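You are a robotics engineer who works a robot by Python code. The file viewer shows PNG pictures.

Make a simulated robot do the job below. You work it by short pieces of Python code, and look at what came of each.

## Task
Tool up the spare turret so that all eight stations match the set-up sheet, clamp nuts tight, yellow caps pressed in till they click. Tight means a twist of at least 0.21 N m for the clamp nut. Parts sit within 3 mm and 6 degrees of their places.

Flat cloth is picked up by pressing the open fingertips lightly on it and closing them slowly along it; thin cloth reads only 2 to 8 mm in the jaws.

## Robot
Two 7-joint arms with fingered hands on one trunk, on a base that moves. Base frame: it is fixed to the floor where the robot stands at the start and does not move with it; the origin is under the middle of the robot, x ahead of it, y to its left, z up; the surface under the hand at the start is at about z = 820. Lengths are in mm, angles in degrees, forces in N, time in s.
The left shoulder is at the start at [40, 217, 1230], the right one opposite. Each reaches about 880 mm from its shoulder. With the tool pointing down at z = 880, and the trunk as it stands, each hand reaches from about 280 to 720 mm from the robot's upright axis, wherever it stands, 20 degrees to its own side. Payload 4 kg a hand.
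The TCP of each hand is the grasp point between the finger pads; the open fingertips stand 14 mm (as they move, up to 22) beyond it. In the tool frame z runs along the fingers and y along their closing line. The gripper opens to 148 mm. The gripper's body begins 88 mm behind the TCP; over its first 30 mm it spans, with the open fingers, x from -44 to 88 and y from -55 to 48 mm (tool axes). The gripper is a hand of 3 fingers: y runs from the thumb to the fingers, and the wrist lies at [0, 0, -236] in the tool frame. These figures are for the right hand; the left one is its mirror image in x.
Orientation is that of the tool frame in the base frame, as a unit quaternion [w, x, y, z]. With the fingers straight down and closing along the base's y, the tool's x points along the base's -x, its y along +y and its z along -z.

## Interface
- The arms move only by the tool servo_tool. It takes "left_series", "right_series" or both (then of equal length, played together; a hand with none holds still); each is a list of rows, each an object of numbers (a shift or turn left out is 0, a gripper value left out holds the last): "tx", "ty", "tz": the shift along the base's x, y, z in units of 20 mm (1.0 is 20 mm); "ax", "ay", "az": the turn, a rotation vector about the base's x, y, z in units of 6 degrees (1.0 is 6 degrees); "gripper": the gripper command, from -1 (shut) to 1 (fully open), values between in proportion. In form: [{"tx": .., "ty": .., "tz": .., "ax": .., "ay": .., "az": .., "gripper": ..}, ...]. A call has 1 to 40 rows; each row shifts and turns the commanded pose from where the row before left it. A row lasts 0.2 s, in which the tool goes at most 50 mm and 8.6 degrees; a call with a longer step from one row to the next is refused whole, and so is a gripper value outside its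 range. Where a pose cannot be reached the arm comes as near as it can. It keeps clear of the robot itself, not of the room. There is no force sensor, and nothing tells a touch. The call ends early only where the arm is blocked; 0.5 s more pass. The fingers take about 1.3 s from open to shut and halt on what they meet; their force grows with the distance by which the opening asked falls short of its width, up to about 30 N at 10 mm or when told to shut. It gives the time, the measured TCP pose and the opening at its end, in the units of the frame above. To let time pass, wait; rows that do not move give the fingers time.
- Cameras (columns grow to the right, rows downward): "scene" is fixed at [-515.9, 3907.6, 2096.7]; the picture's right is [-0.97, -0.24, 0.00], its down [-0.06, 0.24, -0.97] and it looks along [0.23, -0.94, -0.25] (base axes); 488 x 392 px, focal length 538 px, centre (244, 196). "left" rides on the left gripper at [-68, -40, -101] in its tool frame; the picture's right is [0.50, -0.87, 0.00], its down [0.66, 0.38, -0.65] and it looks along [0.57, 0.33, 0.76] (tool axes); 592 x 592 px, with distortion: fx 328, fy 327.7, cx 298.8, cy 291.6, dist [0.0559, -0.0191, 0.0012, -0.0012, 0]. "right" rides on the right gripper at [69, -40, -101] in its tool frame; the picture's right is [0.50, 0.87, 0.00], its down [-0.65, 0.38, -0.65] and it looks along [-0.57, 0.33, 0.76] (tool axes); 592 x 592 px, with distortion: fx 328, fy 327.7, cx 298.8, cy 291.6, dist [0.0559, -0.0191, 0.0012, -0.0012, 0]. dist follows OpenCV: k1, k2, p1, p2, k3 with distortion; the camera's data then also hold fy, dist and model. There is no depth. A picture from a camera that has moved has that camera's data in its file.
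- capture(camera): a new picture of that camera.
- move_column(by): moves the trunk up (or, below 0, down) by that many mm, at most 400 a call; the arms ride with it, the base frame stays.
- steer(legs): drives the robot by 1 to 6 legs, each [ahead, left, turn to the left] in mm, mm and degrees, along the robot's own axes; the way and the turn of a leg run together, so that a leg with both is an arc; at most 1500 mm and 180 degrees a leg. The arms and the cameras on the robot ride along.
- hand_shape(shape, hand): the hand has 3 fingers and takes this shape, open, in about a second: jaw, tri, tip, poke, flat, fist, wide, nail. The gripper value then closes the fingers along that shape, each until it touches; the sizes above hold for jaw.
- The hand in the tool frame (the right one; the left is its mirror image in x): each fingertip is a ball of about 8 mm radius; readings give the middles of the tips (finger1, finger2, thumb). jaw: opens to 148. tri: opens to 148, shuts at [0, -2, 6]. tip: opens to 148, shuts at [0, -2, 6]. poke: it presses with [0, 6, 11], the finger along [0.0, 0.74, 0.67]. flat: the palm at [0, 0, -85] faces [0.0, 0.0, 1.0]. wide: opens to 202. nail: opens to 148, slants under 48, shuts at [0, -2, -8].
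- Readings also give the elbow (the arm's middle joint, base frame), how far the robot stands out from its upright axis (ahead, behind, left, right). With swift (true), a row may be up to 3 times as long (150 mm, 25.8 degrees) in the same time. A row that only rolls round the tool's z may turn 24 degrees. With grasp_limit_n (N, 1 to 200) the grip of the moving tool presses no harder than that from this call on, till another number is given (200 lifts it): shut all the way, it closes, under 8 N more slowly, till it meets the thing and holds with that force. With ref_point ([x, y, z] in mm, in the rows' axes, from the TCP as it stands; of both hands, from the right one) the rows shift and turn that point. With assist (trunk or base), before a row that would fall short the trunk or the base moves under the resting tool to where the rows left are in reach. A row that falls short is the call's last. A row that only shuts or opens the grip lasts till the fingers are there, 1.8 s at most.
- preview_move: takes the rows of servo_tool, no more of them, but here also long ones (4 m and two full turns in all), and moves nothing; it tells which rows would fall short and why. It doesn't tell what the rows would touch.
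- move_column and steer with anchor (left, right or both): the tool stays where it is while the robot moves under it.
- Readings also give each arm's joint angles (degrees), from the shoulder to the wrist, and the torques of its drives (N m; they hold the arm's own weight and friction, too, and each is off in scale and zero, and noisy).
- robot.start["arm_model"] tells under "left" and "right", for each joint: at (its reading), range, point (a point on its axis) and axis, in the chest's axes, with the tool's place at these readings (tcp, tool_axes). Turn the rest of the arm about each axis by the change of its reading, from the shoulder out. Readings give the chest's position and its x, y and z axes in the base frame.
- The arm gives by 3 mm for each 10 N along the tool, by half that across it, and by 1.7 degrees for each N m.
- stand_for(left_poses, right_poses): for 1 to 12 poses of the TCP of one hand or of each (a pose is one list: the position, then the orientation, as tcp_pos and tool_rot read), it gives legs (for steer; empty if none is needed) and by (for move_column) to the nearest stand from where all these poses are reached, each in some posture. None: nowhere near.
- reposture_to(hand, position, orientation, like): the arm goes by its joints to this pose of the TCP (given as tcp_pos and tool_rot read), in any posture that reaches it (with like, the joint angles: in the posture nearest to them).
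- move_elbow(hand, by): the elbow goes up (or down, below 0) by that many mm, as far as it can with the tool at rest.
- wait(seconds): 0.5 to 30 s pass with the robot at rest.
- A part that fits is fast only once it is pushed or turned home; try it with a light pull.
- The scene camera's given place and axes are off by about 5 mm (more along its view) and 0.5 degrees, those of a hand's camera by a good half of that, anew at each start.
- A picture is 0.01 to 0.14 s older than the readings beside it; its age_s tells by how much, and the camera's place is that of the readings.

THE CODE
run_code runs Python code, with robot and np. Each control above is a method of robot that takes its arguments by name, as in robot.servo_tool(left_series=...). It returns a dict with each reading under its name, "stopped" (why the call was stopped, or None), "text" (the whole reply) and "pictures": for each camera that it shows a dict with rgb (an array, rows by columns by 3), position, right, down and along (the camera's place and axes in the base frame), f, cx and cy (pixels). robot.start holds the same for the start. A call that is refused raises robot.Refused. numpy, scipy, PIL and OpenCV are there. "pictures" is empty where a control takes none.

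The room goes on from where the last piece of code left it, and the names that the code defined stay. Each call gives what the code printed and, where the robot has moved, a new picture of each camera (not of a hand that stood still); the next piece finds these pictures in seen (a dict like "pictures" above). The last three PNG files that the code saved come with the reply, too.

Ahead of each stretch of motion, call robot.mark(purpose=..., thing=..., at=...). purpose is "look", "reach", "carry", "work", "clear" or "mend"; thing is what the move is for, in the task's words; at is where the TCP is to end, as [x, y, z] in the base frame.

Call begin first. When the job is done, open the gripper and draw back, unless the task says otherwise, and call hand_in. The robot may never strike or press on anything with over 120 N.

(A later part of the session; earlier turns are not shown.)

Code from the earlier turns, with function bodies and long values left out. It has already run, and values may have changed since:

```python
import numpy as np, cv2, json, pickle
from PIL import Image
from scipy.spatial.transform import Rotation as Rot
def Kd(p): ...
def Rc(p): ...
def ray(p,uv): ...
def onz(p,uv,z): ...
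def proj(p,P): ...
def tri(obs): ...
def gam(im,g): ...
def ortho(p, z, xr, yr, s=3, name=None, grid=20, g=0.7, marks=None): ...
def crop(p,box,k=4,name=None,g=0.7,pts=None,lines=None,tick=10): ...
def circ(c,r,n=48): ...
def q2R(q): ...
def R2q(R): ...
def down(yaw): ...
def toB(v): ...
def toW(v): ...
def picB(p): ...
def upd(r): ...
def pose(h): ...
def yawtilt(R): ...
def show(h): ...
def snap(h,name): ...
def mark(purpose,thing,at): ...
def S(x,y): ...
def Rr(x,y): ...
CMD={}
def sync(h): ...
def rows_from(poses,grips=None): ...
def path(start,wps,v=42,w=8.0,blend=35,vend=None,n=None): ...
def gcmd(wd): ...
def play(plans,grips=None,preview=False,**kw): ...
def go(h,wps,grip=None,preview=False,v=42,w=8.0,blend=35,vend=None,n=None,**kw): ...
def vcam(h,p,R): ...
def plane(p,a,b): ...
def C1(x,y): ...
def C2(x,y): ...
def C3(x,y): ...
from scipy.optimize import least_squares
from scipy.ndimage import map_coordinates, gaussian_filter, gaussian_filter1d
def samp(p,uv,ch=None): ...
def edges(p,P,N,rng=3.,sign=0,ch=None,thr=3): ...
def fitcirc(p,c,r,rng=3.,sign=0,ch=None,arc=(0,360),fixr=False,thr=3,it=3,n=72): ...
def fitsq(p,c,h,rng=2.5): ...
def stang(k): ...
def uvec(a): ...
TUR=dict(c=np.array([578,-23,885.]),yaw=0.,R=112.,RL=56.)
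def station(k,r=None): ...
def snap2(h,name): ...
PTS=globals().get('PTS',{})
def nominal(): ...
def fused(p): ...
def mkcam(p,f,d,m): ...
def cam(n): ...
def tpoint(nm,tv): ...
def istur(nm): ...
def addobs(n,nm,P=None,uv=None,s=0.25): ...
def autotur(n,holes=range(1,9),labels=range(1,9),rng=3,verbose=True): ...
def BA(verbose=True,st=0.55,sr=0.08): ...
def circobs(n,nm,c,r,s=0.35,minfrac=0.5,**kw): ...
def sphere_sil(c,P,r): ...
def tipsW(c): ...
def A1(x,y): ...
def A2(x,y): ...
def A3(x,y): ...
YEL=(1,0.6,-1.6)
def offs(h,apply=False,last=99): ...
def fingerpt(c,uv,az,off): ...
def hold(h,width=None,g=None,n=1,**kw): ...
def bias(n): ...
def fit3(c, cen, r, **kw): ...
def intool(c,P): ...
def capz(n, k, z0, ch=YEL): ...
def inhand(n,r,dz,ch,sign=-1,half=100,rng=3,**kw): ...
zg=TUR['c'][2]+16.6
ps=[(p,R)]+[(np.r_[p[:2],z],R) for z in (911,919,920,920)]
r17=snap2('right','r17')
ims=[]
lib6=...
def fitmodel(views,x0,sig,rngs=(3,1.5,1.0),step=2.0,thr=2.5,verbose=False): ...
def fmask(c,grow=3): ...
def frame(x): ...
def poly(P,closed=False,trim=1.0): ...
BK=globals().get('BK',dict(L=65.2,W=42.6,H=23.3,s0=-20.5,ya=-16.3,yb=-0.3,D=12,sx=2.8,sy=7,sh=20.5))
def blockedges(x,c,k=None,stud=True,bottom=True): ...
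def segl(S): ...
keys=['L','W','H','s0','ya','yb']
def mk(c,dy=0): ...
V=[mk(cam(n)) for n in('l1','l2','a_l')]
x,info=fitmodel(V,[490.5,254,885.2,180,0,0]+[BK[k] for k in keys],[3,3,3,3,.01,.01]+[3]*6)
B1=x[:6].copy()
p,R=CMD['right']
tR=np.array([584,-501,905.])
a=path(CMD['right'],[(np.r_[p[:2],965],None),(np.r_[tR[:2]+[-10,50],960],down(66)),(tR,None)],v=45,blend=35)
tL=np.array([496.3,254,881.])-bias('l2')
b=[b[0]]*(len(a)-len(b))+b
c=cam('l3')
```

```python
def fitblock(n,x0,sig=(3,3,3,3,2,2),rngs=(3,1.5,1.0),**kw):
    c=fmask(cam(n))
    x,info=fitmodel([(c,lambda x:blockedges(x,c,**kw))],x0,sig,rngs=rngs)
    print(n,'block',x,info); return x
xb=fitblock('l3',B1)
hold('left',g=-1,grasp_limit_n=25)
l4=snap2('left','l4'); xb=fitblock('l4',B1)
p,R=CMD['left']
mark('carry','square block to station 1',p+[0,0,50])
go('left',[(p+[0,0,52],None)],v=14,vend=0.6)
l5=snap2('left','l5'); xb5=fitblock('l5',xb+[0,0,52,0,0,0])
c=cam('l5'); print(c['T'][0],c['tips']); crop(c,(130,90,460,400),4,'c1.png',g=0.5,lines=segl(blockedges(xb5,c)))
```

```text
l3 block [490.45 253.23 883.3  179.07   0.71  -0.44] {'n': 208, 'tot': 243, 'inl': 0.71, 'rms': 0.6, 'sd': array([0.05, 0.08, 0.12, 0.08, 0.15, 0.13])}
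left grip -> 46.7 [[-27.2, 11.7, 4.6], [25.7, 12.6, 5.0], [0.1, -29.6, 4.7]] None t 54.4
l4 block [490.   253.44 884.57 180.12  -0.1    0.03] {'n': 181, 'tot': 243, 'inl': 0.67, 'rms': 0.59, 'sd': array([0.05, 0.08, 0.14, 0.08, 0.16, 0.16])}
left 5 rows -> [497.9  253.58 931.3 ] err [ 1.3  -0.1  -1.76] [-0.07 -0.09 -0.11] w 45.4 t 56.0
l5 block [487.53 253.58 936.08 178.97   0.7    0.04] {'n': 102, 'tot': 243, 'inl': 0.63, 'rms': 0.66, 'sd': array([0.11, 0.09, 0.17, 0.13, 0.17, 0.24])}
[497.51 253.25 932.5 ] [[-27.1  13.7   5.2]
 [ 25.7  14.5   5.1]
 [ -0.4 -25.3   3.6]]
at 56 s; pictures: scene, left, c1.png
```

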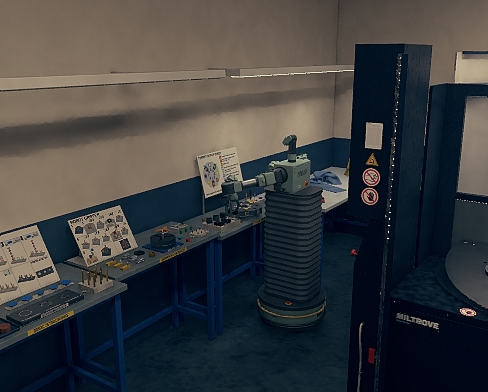

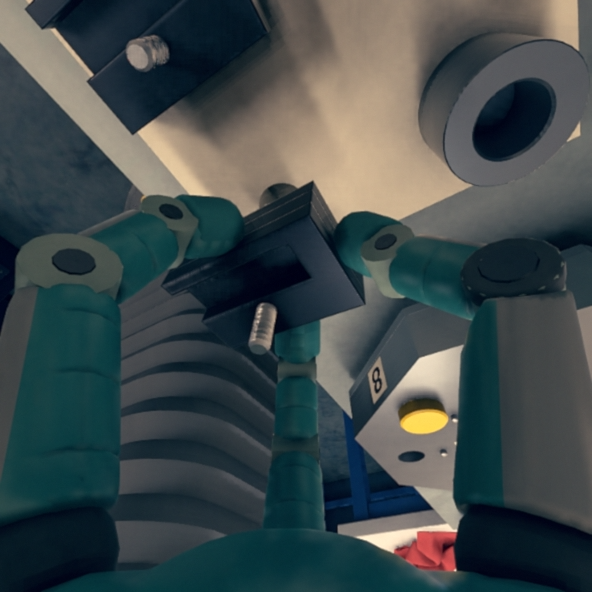

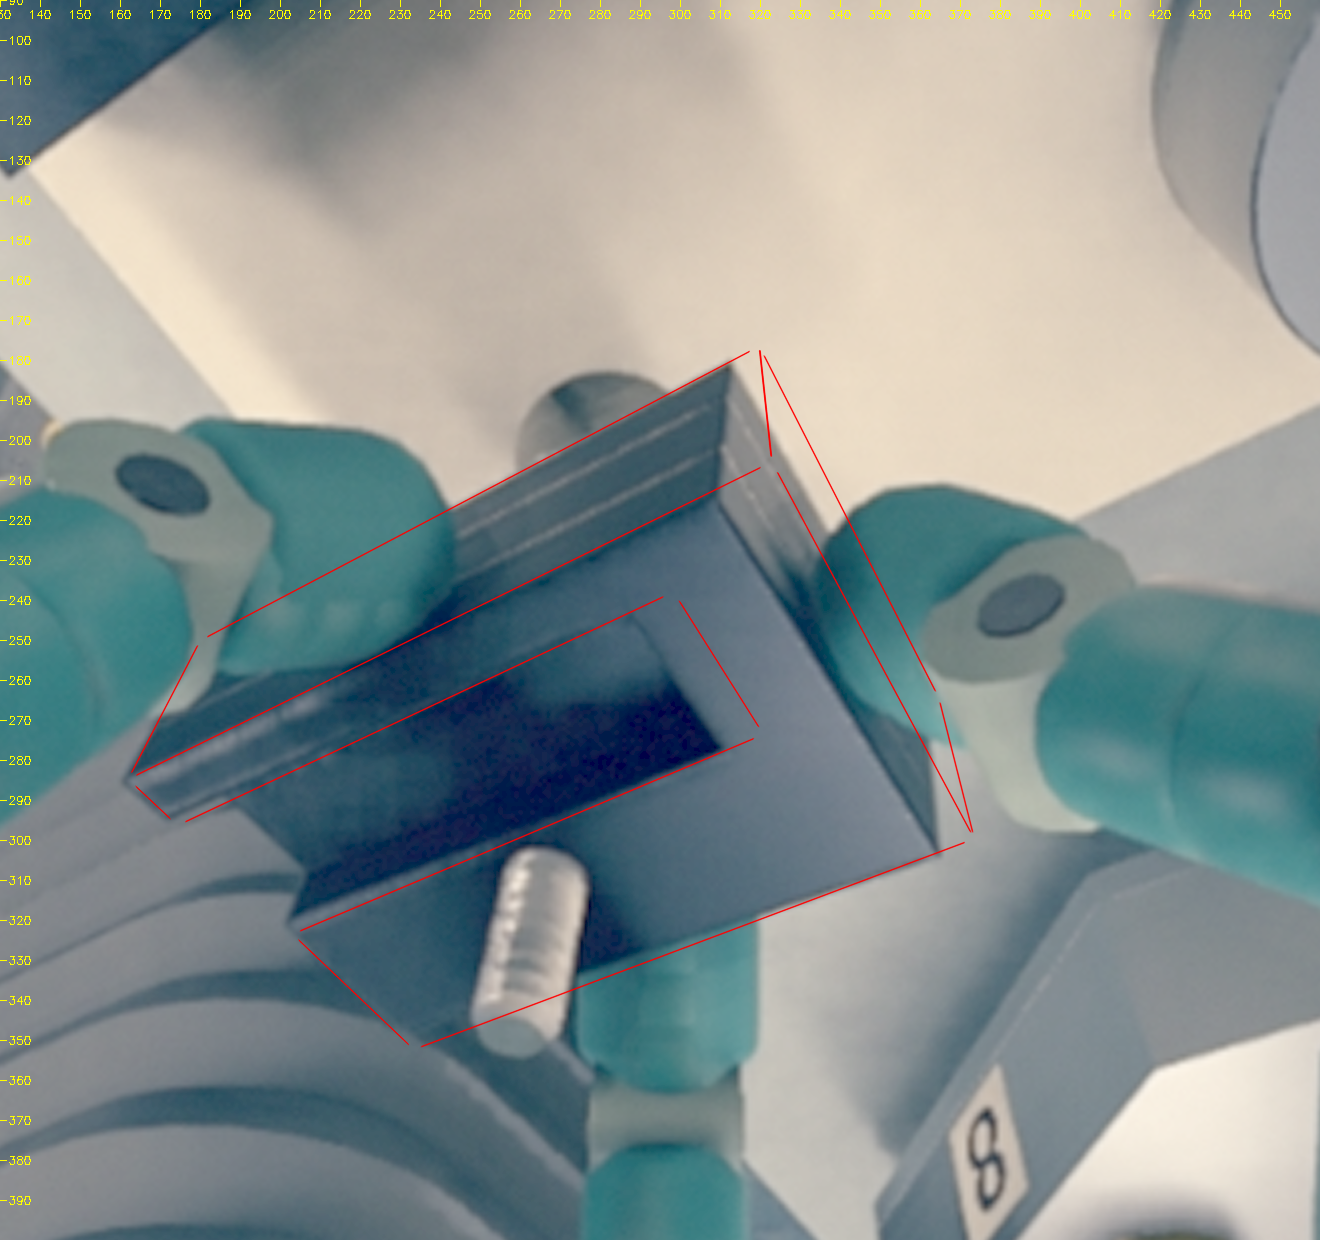

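```python
BK.update(sx=3.0,sy=7.0,sh=20.3)
def bpt(nm):
    l,w,H=BK['L']/2,BK['W']/2,BK['H']
    return {'tbl':(-l,-w,0),'bbl':(-l,-w,-H),'tbr':(-l,w,0),'bbr':(-l,w,-H),'tfl':(l,-w,0),'tfr':(l,w,0),'sfl':(l,BK['ya'],0),'sfr':(l,BK['yb'],0),'sbr':(BK['s0'],BK['yb'],0),'sbl':(BK['s0'],BK['ya'],0),'stud':(BK['sx'],BK['sy'],BK['sh'])}[nm]
def pnp(c,P,U,x0):
    P=np.array(P,float);U=np.array(U,float)
    s=least_squares(lambda x:(proj(c,frame(x)(P))-U).ravel(),x0); print('pnp',s.x,np.abs(s.fun).max()); return s.x
d={'tbl':(716,502),'bbl':(731,364),'tbr':(940,853),'tfl':(122,780),'sfl':(170,820),'sfr':(287,920),'sbr':(723,748),'stud':(515,1036)}
c=cam('l5'); x=pnp(c,[bpt(k) for k in d],[(130+u/4,90+v/4) for u,v in d.values()],xb5)
def fitblock(n,x0,sig=(3,3,3,3,3,3),rngs=(2,1.2,0.8),excl=None,**kw):
    c=cam(n); m=np.zeros((592,592),np.uint8)
    if 'tips' in c:
        W=tipsW(c); Tp,TR=c['T']
        for tip,loc in zip(W,c['tips']):
            u=np.r_[loc[:2],0];u/=np.linalg.norm(u)
            chain=[(tip+TR.apply(u*2.5),10.5),(tip+TR.apply(u*18+[0,0,-17]),11.5),(Tp+TR.apply(u*58+[0,0,-44]),13)]
            for (a,ra),(b,rb) in zip(chain,chain[1:]):
                if np.linalg.norm(a-c['position'])>np.linalg.norm(Tp-c['position'])+14: continue
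                pts=np.vstack([proj(c,sphere_sil(c,a,ra)),proj(c,sphere_sil(c,b,rb))]); pts=pts[pts[:,0]>-5000]
                cv2.fillConvexPoly(m,cv2.convexHull(pts.astype(np.int32)),1)
    T=frame(x0); pts=np.vstack([proj(c,T(circ((BK['sx'],BK['sy'],z),4.8))) for z in (0,BK['sh'])]); cv2.fillConvexPoly(m,cv2.convexHull(pts.astype(np.int32)),1)
    c['mask']=m>0
    x,info=fitmodel([(c,lambda x:blockedges(x,c,**kw))],x0,sig,rngs=rngs)
    print(n,'block',x,info); return x
xb5=fitblock('l5',x); xb4=fitblock('l4',B1); xb3=fitblock('l3',B1)
def drawblock(n,x,box=(130,120,460,400),k=4,name='c1.png',extra=[]):
    c=cam(n);T=frame(x)
    return crop(c,box,k,name,g=0.5,lines=segl(blockedges(x,c))+[T(circ(bpt('stud'),2.8))]+extra)
drawblock('l5',xb5,extra=[circ((487.4,254,861.7),12.6),frame(xb5)(circ((3,0,-BK['H']-30),12))])
drawblock('l4',xb4,name='c2.png');print(cam('l4')['T'][0])
```

```text
pnp [483.36 252.51 933.68 180.52  -1.13   5.34] 1.1206494688657926
l5 block [483.59 253.18 934.44 180.17   0.85   4.82] {'n': 171, 'tot': 243, 'inl': 0.77, 'rms': 0.51, 'sd': array([0.05, 0.08, 0.13, 0.08, 0.16, 0.13])}
l4 block [490.08 253.8  885.13 179.93   0.02  -0.25] {'n': 177, 'tot': 243, 'inl': 0.69, 'rms': 0.56, 'sd': array([0.04, 0.09, 0.14, 0.08, 0.16, 0.14])}
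l3 block [490.4  253.18 883.23 179.02   0.56  -0.33] {'n': 198, 'tot': 243, 'inl': 0.76, 'rms': 0.6, 'sd': array([0.05, 0.07, 0.12, 0.08, 0.15, 0.13])}
[498.7  253.62 881.43]
at 56 s; pictures: c1.png, c2.png
```

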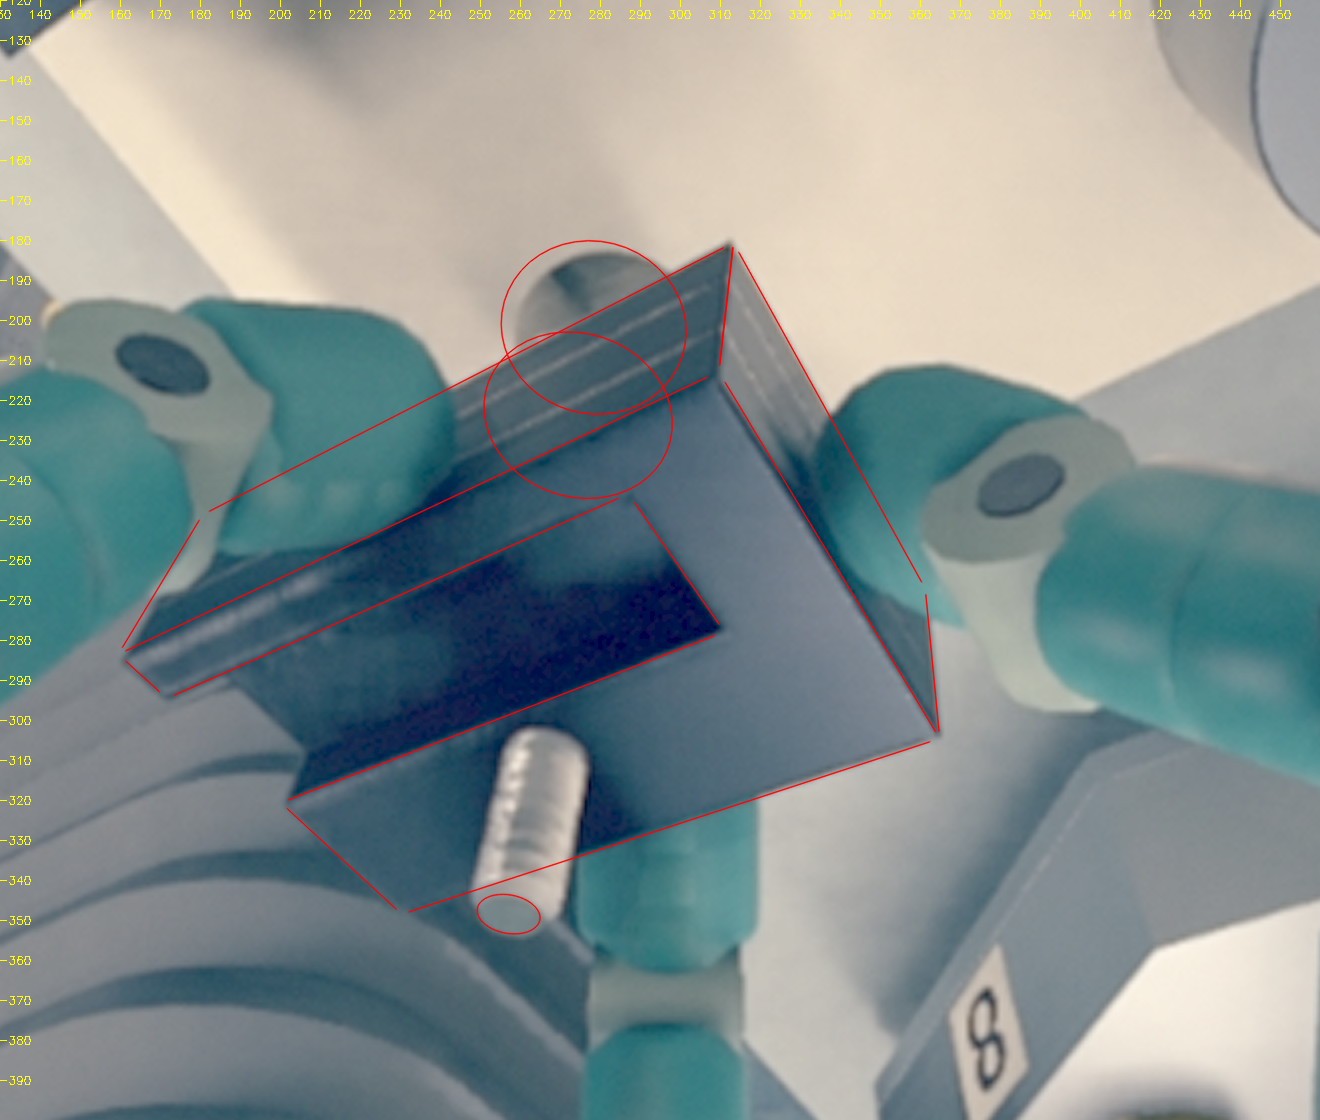

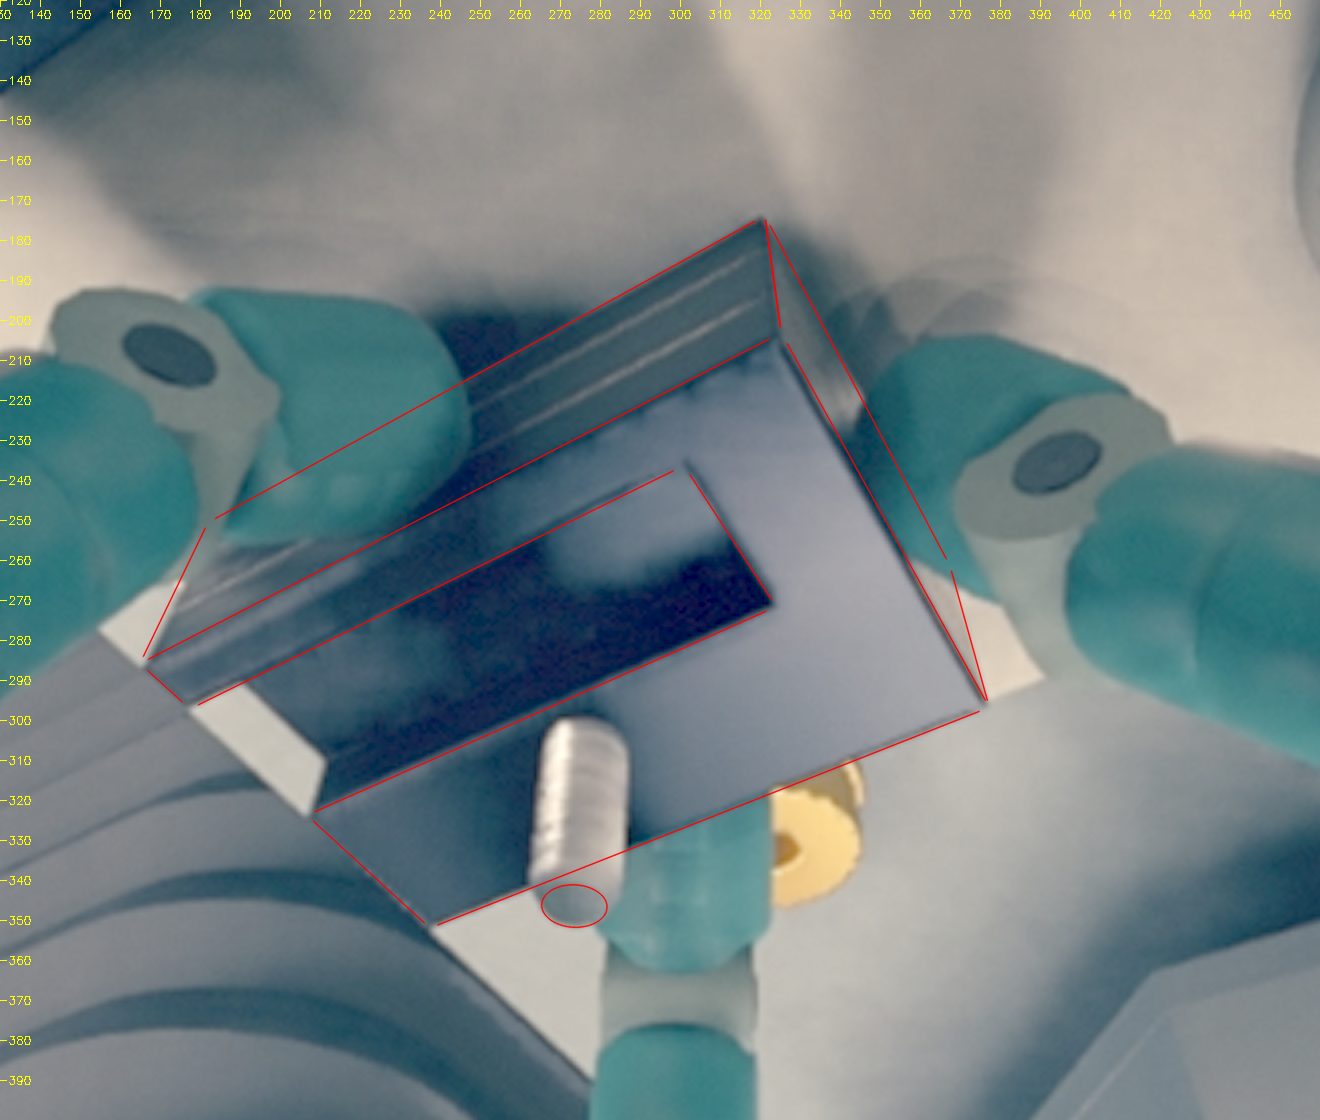

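```python
def bmask(c,x0):
    m=np.zeros((592,592),np.uint8)
    W=tipsW(c); Tp,TR=c['T']
    for tip,loc in zip(W,c['tips']):
        u=np.r_[loc[:2],0];u/=np.linalg.norm(u)
        chain=[(tip+TR.apply(u*2.5),10.5),(tip+TR.apply(u*18+[0,0,-17]),11.5),(Tp+TR.apply(u*58+[0,0,-44]),13)]
        for (a,ra),(b,rb) in zip(chain,chain[1:]):
            if np.linalg.norm(a-c['position'])>np.linalg.norm(Tp-c['position'])+14: continue
            pts=np.vstack([proj(c,sphere_sil(c,a,ra)),proj(c,sphere_sil(c,b,rb))]); pts=pts[pts[:,0]>-5000]
            if len(pts)>2: cv2.fillConvexPoly(m,cv2.convexHull(pts.astype(np.int32)),1)
    if x0 is not None:
        T=frame(x0); pts=np.vstack([proj(c,T(circ((BK['sx'],BK['sy'],z),4.8))) for z in (0,BK['sh'])]); cv2.fillConvexPoly(m,cv2.convexHull(pts.astype(np.int32)),1)
    return dict(c,mask=m>0)
names=['l1','l2','l3','l4']
def mk(i,c):
    def fn(x):
        k=dict(BK,**dict(zip(keys,x[6:12]))); y=x[:6].copy(); y[:3]+=x[12+3*i:15+3*i]
        return blockedges(y,c,k)
    return c,fn
V=[mk(i,bmask(cam(n),B1)) for i,n in enumerate(names)]
x,info=fitmodel(V,np.r_[B1,[65.4,43.2,23.2,-20.9,-15.8,1.0],np.zeros(12)],[3,3,3,3,.3,.3]+[3]*6+[0.3]*12,rngs=(1.2,0.8,0.7))
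print(x,info)
c=cam('l5')
for r,fx in ((12.6,True),(12.6,False)):
    print(fitcirc(c,(489,253,861.7),r,sign=1,arc=(25,125),rng=3,fixr=fx))
for n in('l1','l2','l5','a_l'):
    c=cam(n); print(n,fitcirc(c,(587.3,253,896),23.5,rng=3),fitcirc(c,(587.3,253,896),13.5,rng=2.5,sign=1))
crop(cam('l5'),(240,165,330,230),12,'c1.png',g=0.6)
crop(cam('l2'),(400,20,592,200),6,'c2.png',g=0.6,lines=[circ((587.3,253.8,896),24),circ((587.3,253.8,861.7),24)])
```

```text
[490.17 253.4  884.4  179.92  -0.4    0.35  65.87  43.89  24.46 -21.53 -15.99   0.77   0.12   0.13  -0.02   0.02   0.01   0.11   0.23   0.01  -0.34  -0.38
  -0.16   0.25] {'n': 849, 'tot': 984, 'inl': 0.78, 'rms': 0.57, 'sd': array([0.21, 0.25, 0.46, 0.05, 0.11, 0.09, 0.22, 0.14, 0.2 , 0.1 , 0.06, 0.04, 0.16, 0.17, 0.28, 0.16, 0.16, 0.2 , 0.15, 0.16, 0.21, 0.16, 0.16, 0.21])}
{'c': array([488.63, 251.78, 861.7 ]), 'r': 12.6, 'rms': 0.08639060331198771, 'frac': 1.0}
{'c': array([488.42, 251.09, 861.7 ]), 'r': 13.243974380439953, 'rms': 0.04151295836941897, 'frac': 1.0}
l1 {'c': array([587.47, 250.96, 896.  ]), 'r': 24.061389332276217, 'rms': 0.05228249489618536, 'frac': 0.8611111111111112} {'c': array([587.62, 250.94, 896.  ]), 'r': 13.722148643683031, 'rms': 0.0983497696414743, 'frac': 0.8333333333333334}
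l2 {'c': array([587.82, 250.38, 896.  ]), 'r': 23.790181931398195, 'rms': 0.26438442574604204, 'frac': 0.8472222222222222} {'c': array([588.02, 250.51, 896.  ]), 'r': 13.782737851950243, 'rms': 0.04892959849987484, 'frac': 0.9722222222222222}
l5 {'c': array([588.33, 250.52, 896.  ]), 'r': 23.76431488784705, 'rms': 0.2428327993385745, 'frac': 0.7777777777777778} {'c': array([588.53, 250.63, 896.  ]), 'r': 13.767965763356237, 'rms': 0.06296921088610606, 'frac': 1.0}
a_l {'c': array([586.87, 250.97, 896.  ]), 'r': 23.515640060735013, 'rms': 0.2642521778929217, 'frac': 0.5833333333333334} {'c': array([587.46, 250.98, 896.  ]), 'r': 12.73660509207705, 'rms': 0.192541434480402, 'frac': 0.8611111111111112}
at 56 s; pictures: c1.png, c2.png
```

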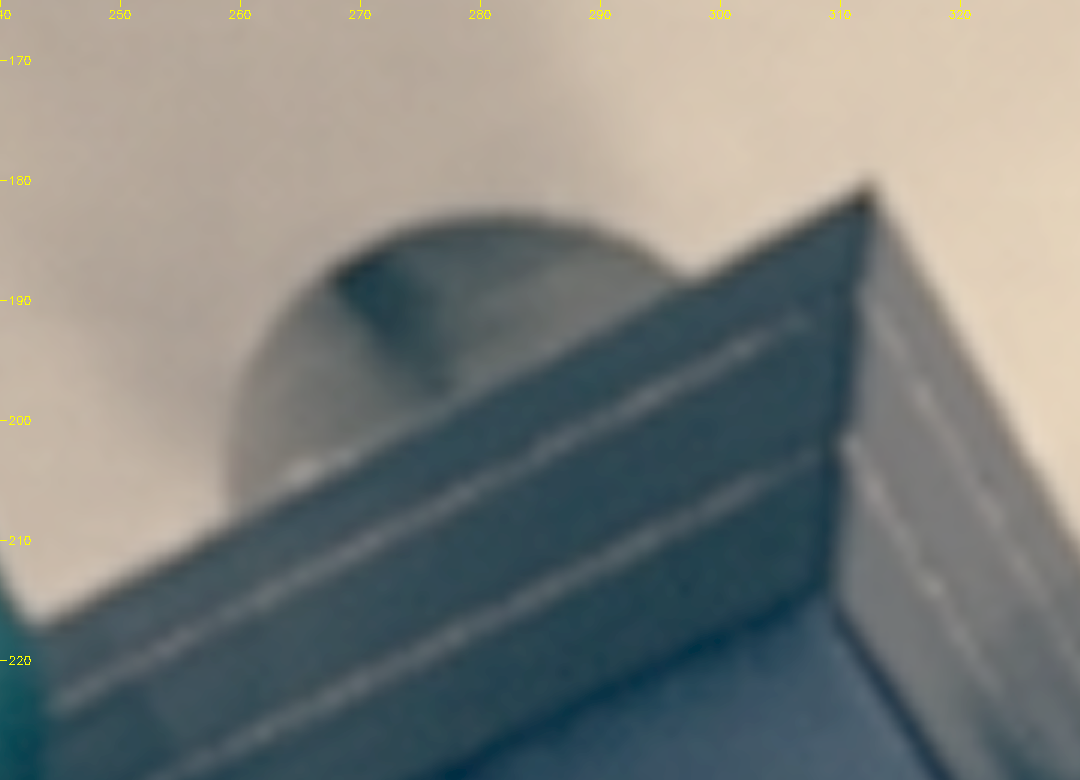

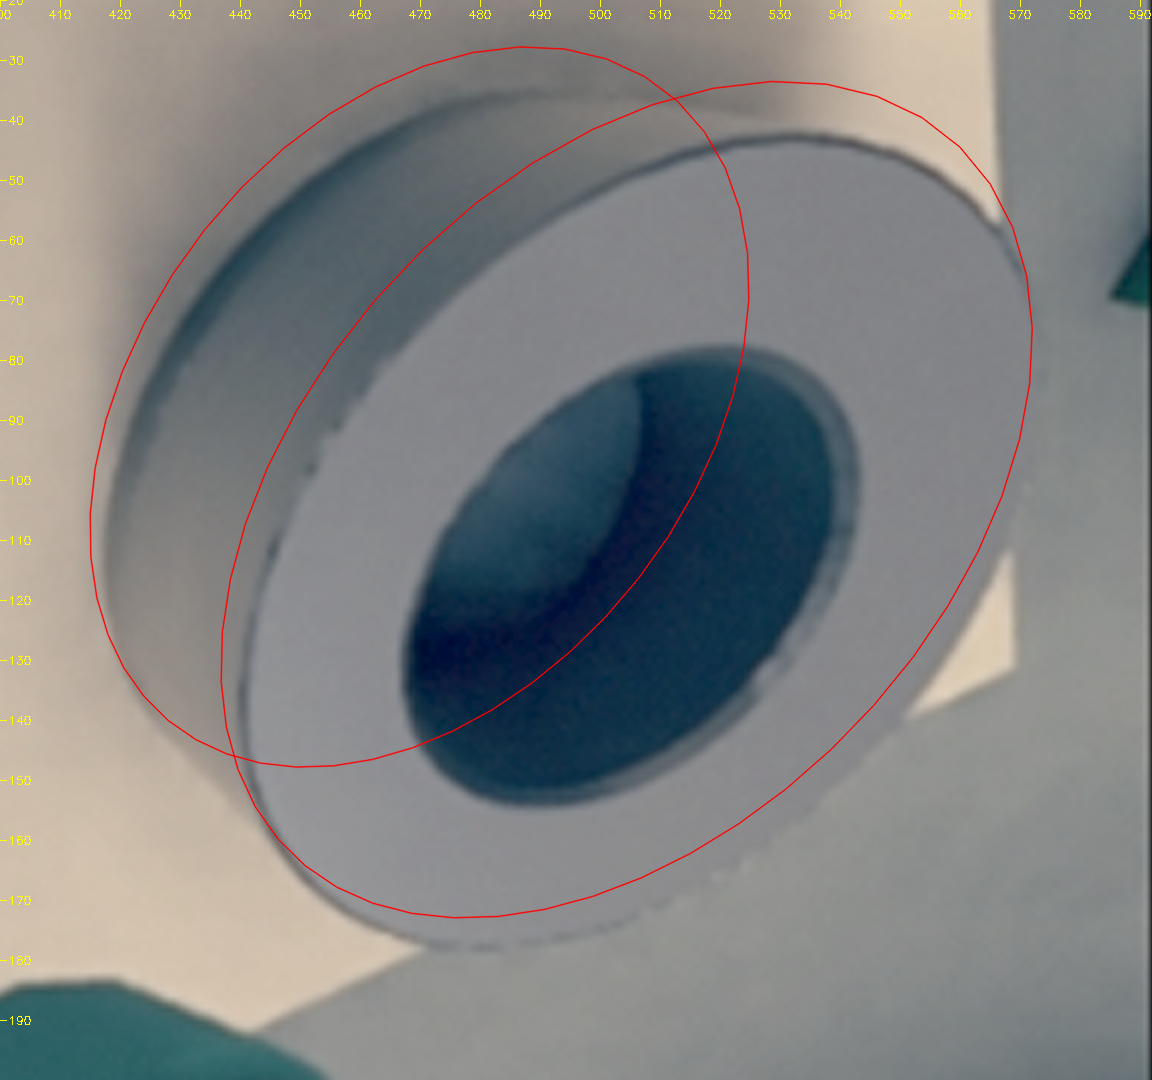

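```python
BK.update(L=65.9,W=43.9,H=24.0,s0=-21.3,ya=-15.9,yb=0.85,sx=3.0,sy=7.0,sh=20.3,sr=3.95,kx=2.9,ky=2.8)
def cylsil(c,A,Bq,r):
    ax=(Bq-A)/np.linalg.norm(Bq-A); v=c['position']-A; v-=ax*(v@ax); L=np.linalg.norm(v); v/=L; s=np.cross(ax,v)
    ca=r/L; sa=np.sqrt(1-ca*ca)
    return [(A+r*(ca*v+sg*sa*s),Bq+r*(ca*v+sg*sa*s)) for sg in(1,-1)]
def studedges(x,c):
    T=frame(x); return cylsil(c,T((BK['sx'],BK['sy'],2)),T((BK['sx'],BK['sy'],BK['sh']-2.5)),BK['sr'])
def fitblock(n,x0,sig=(3,3,3,3,3,3),rngs=(2,1.2,0.8),stud=True,**kw):
    c=cam(n); c1=bmask(c,x0)
    V=[(c1,lambda x:blockedges(x,c,**kw))]
    if stud: V+=[(c,lambda x:studedges(x,c))]*2
    x,info=fitmodel(V,x0,sig,rngs=rngs,step=1.5)
    print(n,'block',x,{k:v for k,v in info.items() if k!='sd'}); return x
def drawblock(n,x,box=(130,120,460,400),k=4,name='c1.png',extra=[]):
    c=cam(n);T=frame(x)
    return crop(c,box,k,name,g=0.5,lines=segl(blockedges(x,c))+segl(studedges(x,c))+[T(circ(bpt('stud'),2.8))]+extra)
def x2pose(x): return np.array(x[:3]),Rot.from_euler('z',x[3],degrees=True)*Rot.from_rotvec(np.radians([x[4],x[5],0]))
def pose2x(p,R):
    s=least_squares(lambda v:(x2pose(np.r_[p,v])[1]*R.inv()).as_rotvec(),[np.degrees(np.arctan2(*R.apply([1,0,0])[1::-1])),0,0]); return np.r_[p,s.x]
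def rel(T,X): return T[1].inv().apply(X[0]-T[0]),T[1].inv()*X[1]
def comp(T,G): return T[0]+T[1].apply(G[0]),T[1]*G[1]
def handfor(X,G):
    R=X[1]*G[1].inv(); return X[0]-R.apply(G[0]),R
def blocktarget(k,lift=0):
    az=stang(k)+TUR['yaw']; R=Rot.from_euler('z',az,degrees=True)
    return station(k)+R.apply([-BK['kx'],-BK['ky'],BK['H']+lift]),R
for n in('l1','l2','l3','l4'): fitblock(n,B1)
xb5=fitblock('l5',xb5)
c=cam('l5'); G=rel(c['T'],x2pose(xb5))
print('tips in block frame',[x2pose(xb5)[1].inv().apply(t-xb5[:3]) for t in tipsW(c)])
tp,tR_=handfor(blocktarget(1,46),G); tp=tp-bias('l5'); print(tp,yawtilt(tR_))
p=CMD['left'][0]
wps=[(np.r_[p[:2]+[-3,-20],tp[2]+8],None),(tp+[0,25,6],tR_),(tp,None)]
go('left',wps,preview=True)
```

```text
l1 block [490.03 253.5  884.27 180.13  -0.91   0.88] {'n': 345, 'tot': 367, 'inl': 0.79, 'rms': 0.55}
l2 block [490.32 253.46 884.57 179.81  -0.62   0.15] {'n': 340, 'tot': 367, 'inl': 0.84, 'rms': 0.54}
l3 block [490.99 253.75 884.41 179.88  -0.06   0.03] {'n': 329, 'tot': 367, 'inl': 0.82, 'rms': 0.49}
l4 block [489.95 253.45 884.94 180.03  -0.23  -0.01] {'n': 277, 'tot': 367, 'inl': 0.83, 'rms': 0.49}
l5 block [483.38 252.56 934.2  180.48  -0.23   5.19] {'n': 277, 'tot': 367, 'inl': 0.89, 'rms': 0.4}
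tips in block frame [array([ -0.09, -27.79,  -7.09]), array([ 1.24, 25.  , -6.61]), array([-38.8 ,  -0.68,  -8.81])]
[481.7  -20.57 956.49] (89.4, array([-5.1, -0.3]))
9 rows; every row is in reach
left fingertips at the last pose, as now bent (base frame): [[443.0, -155.0, 953.0], [424.0, -205.0, 953.0], [470.0, -194.0, 950.0]]
at 56 s; pictures: scene
```

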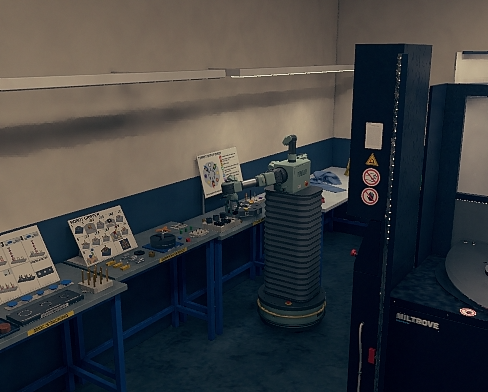

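```python
wps=[(np.r_[p[:2]+[-3,-25],tp[2]+16],None),(tp+[0,25,14],tR_),(tp,None)]
mark('carry','square block to station 1',tp)
go('left',wps,v=36)
l6=snap2('left','l6'); autotur('l6'); BA(1)
c=cam('l6'); xb6=fitblock('l6',pose2x(*comp(c['T'],G)))
print('target',pose2x(*blocktarget(1,46)),'pred',pose2x(*comp(c['T'],G)))
drawblock('l6',xb6,extra=[circ(station(1),12.6)])
```

```text
left 10 rows -> [483.09 -23.28 956.9 ] err [ 1.39 -2.7   0.41] [ 0.18 -0.12 -0.01] w 44.3 t 58.6
l6 turret marks ['L1', 'L3', 'L8']
mount L [ 2.59 -0.51  4.05 -0.12 -0.16 -0.26] +- [0.48 0.54 1.33 0.09 0.08 0.08]
mount R [ 0.32 -2.81 -6.33 -0.22  0.17  0.04] +- [0.3  0.29 1.3  0.06 0.06 0.07]
turret [577.97 -24.32 888.86   0.05 112.14  56.11   0.2 ] +- [0.25 0.26 1.32 0.07 0.13 0.08 0.1 ]
  a_l 22 rms 0.94 del [ 0.05  0.01 -0.35  0.01 -0.04  0.08] [('rkL_br', 2.3)]
l6 block [ 467.76  -22.5   958.78 -179.36    0.06   -0.17] {'n': 282, 'tot': 367, 'inl': 0.88, 'rms': 0.45}
target [ 468.73  -21.61  958.86 -179.95    0.      0.  ] pred [ 468.24  -22.21  959.28 -179.97   -0.15    0.09]
at 59 s; pictures: scene, left, c1.png
```

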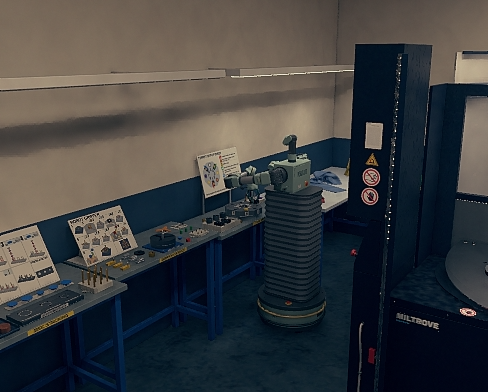

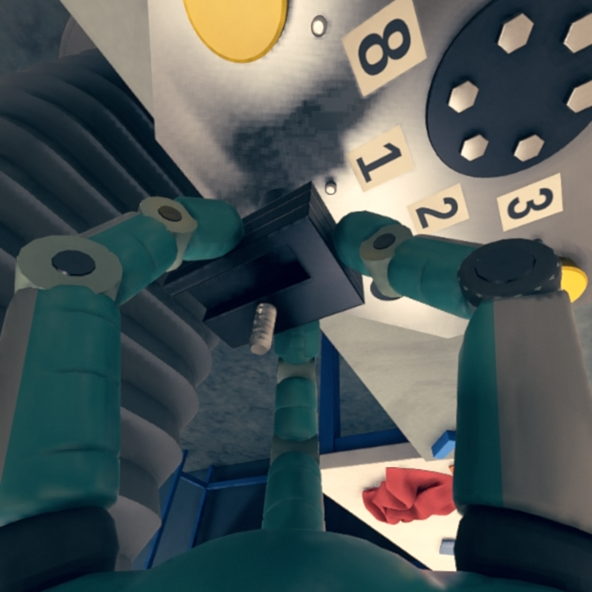

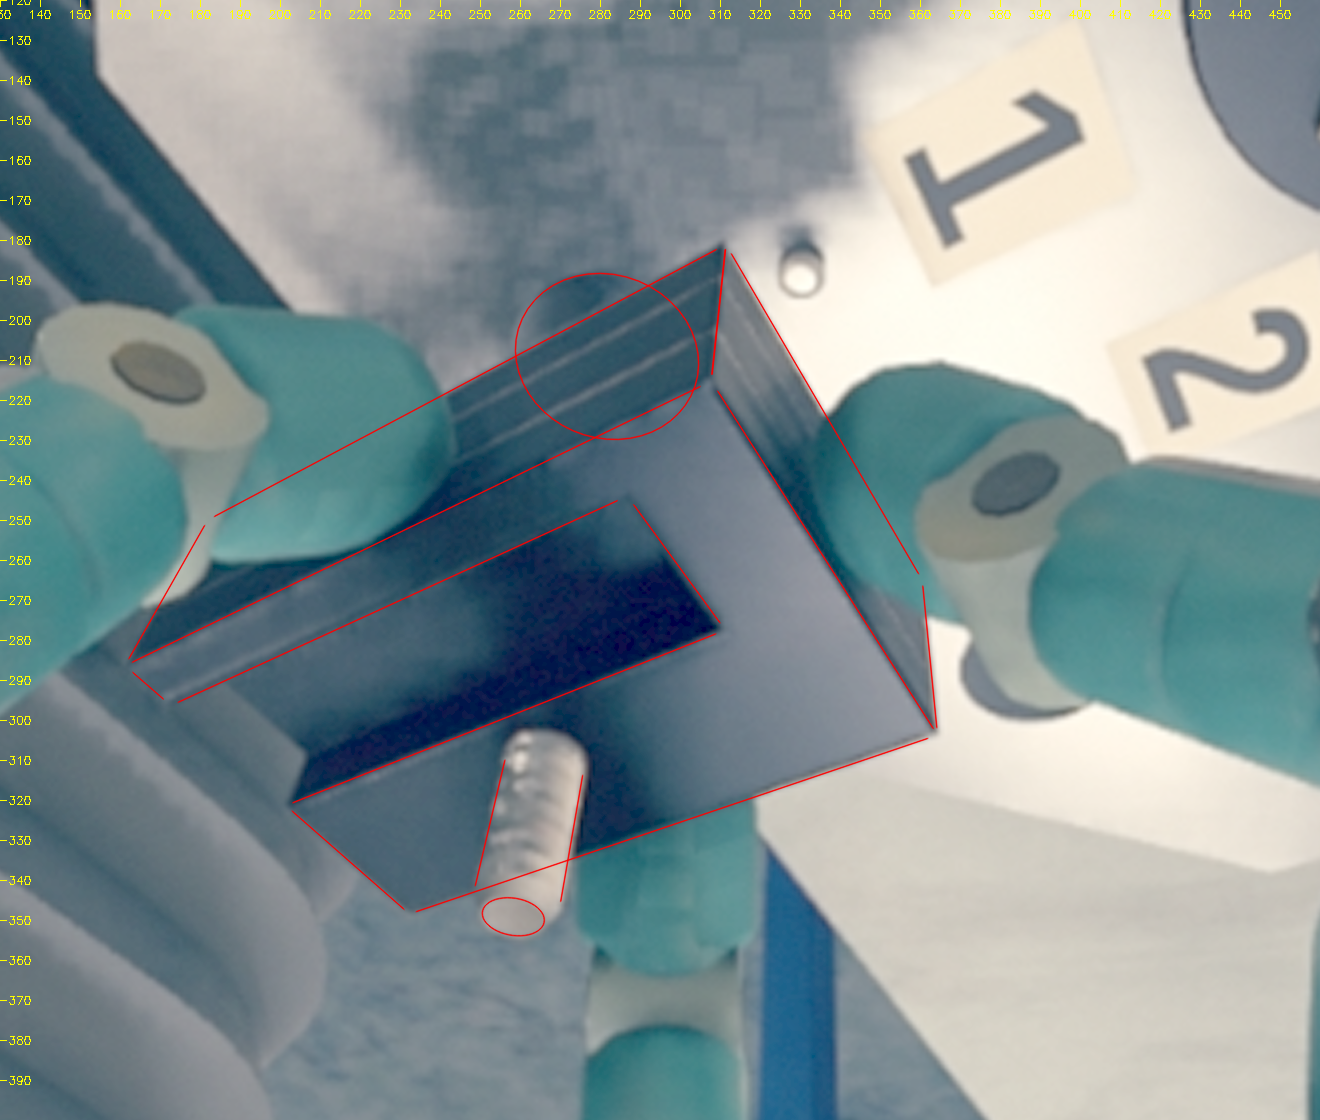

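```python
def cmdfor(n,X,Gm):
    # commanded pose that brings the held part (pose Gm in the tool) to X, with the bias seen in picture n
    c=cam(n); tp,tR=handfor(X,Gm); dR=c['T'][1]*c['cmd'][1].inv()
    return tp-(c['T'][0]-c['cmd'][0]),dR.inv()*tR
c=cam('l6'); G=rel(c['T'],x2pose(xb6))
w1=cmdfor('l6',blocktarget(1,40),G); w2=cmdfor('l6',blocktarget(1,9),G)
mark('carry','square block into station 1',w2[0])
go('left',[w1,w2],v=9,blend=0)
l7=snap2('left','l7'); autotur('l7'); BA(0)
c=cam('l7'); xb7=fitblock('l7',pose2x(*comp(c['T'],G)))
print('target',pose2x(*blocktarget(1,9)),'pred',pose2x(*comp(c['T'],G)),'bias',bias('l7'))
drawblock('l7',xb7,extra=[circ(station(1,82),2.5)])
```

```text
left 6 rows -> [483.32 -20.96 919.2 ] err [ 0.62 -1.14 -0.42] [ 0.13 -0.11  0.1 ] w 44.0 t 60.7
l7 turret marks ['H2', 'L8']
l7 block [ 468.96  -21.4   921.19 -180.21    0.52   -0.63] {'n': 283, 'tot': 367, 'inl': 0.76, 'rms': 0.57}
target [ 468.72  -21.63  922.   -179.96    0.      0.  ] pred [ 468.83  -21.46  921.44 -179.8     0.04   -0.02] bias [ 0.56 -0.87 -0.59]
at 61 s; pictures: scene, left, c1.png
```

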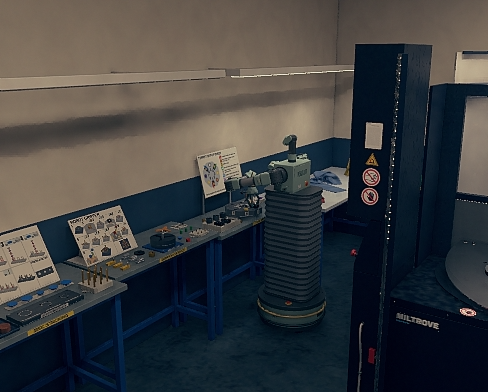

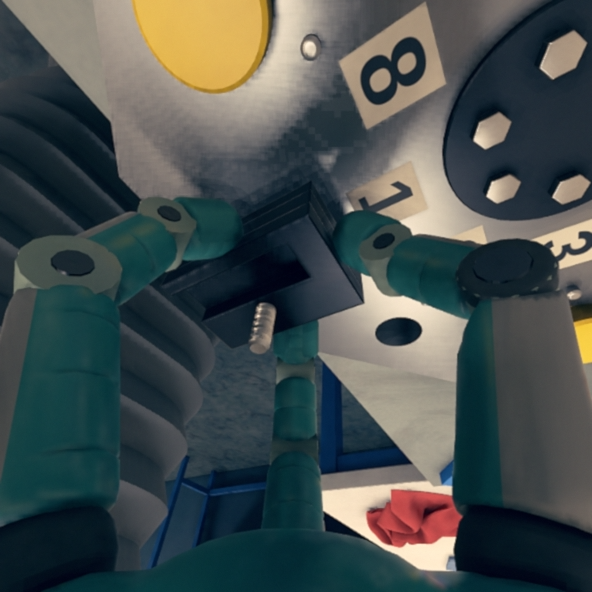

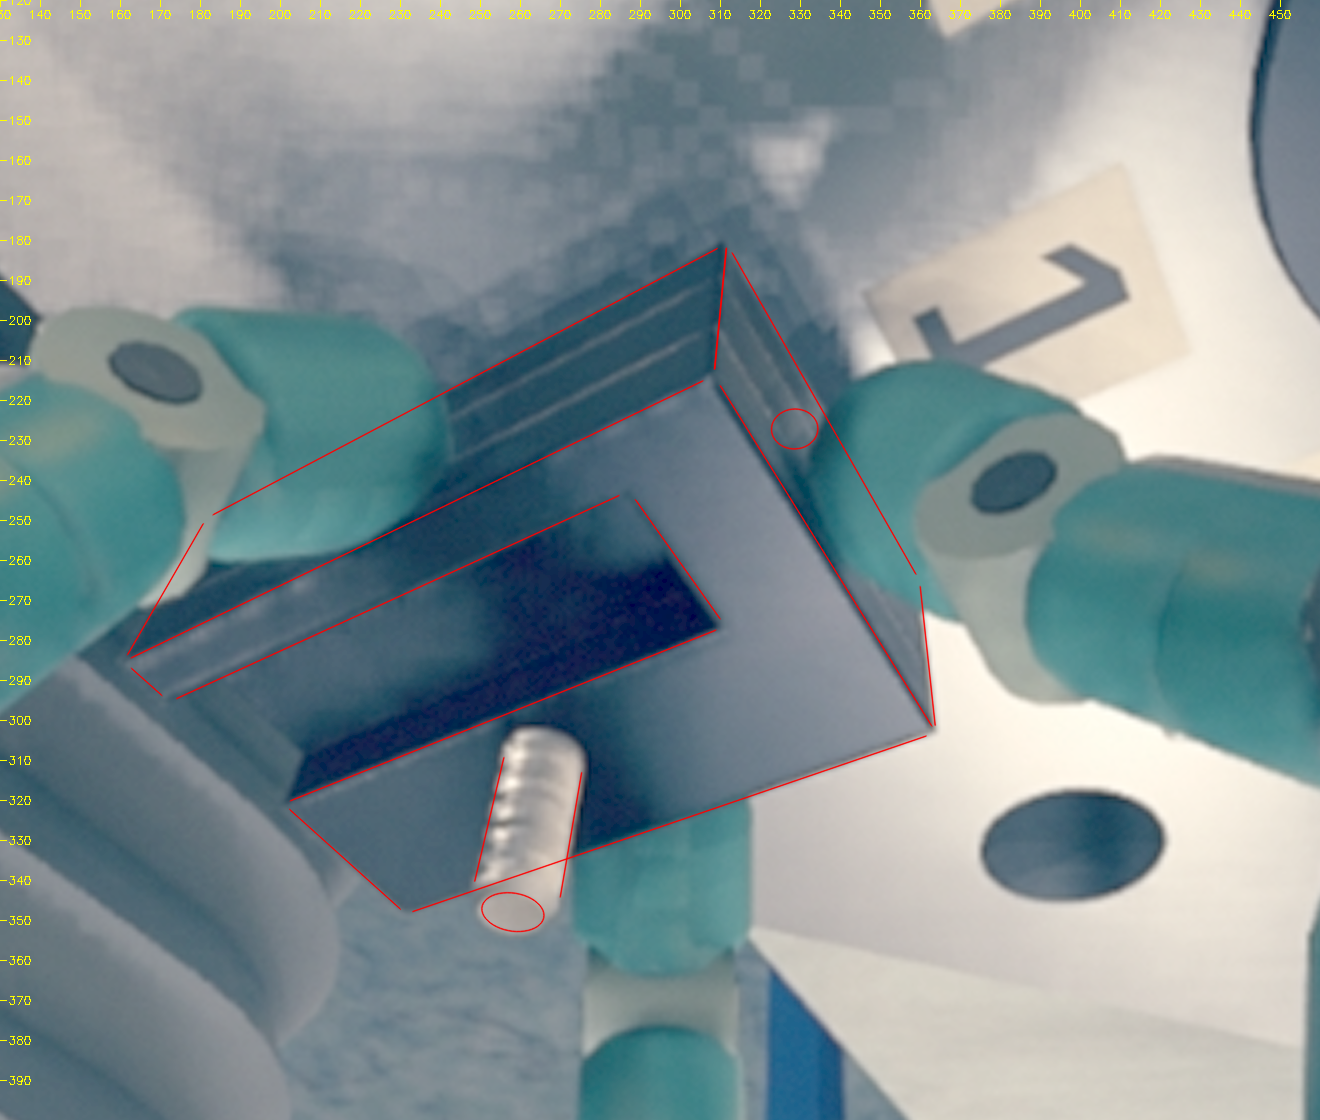

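```python
w3=cmdfor('l7',blocktarget(1,-4),G)
mark('work','square block at station 1: seat it',w3[0])
go('left',[w3],v=6,vend=0.6)
l8=snap2('left','l8'); cm=l8['cmd']; l8['cmd']=None; autotur('l8'); BA(0)
c=cam('l8'); xb8=fitblock('l8',pose2x(*comp(c['T'],G)))
print('target',pose2x(*blocktarget(1,0)),'pred',pose2x(*comp(c['T'],G)),'T-cmd',c['T'][0]-cm[0])
drawblock('l8',pose2x(*blocktarget(1,0)))
```

```text
left 4 rows -> [484.23 -20.84 910.5 ] err [ 1.65 -0.8   3.32] [ 0.08 -0.08  0.26] w 44.0 t 61.9
l8 turret marks ['H2', 'L8']
l8 block [ 468.48  -21.42  912.42 -180.02    0.12   -0.13] {'n': 270, 'tot': 367, 'inl': 0.75, 'rms': 0.56}
target [ 468.73  -21.62  912.89 -179.96    0.      0.  ] pred [ 468.81  -21.46  912.35 -179.81    0.04   -0.02] T-cmd [ 0.65 -0.66  2.76]
at 62 s; pictures: scene, left, c1.png
```

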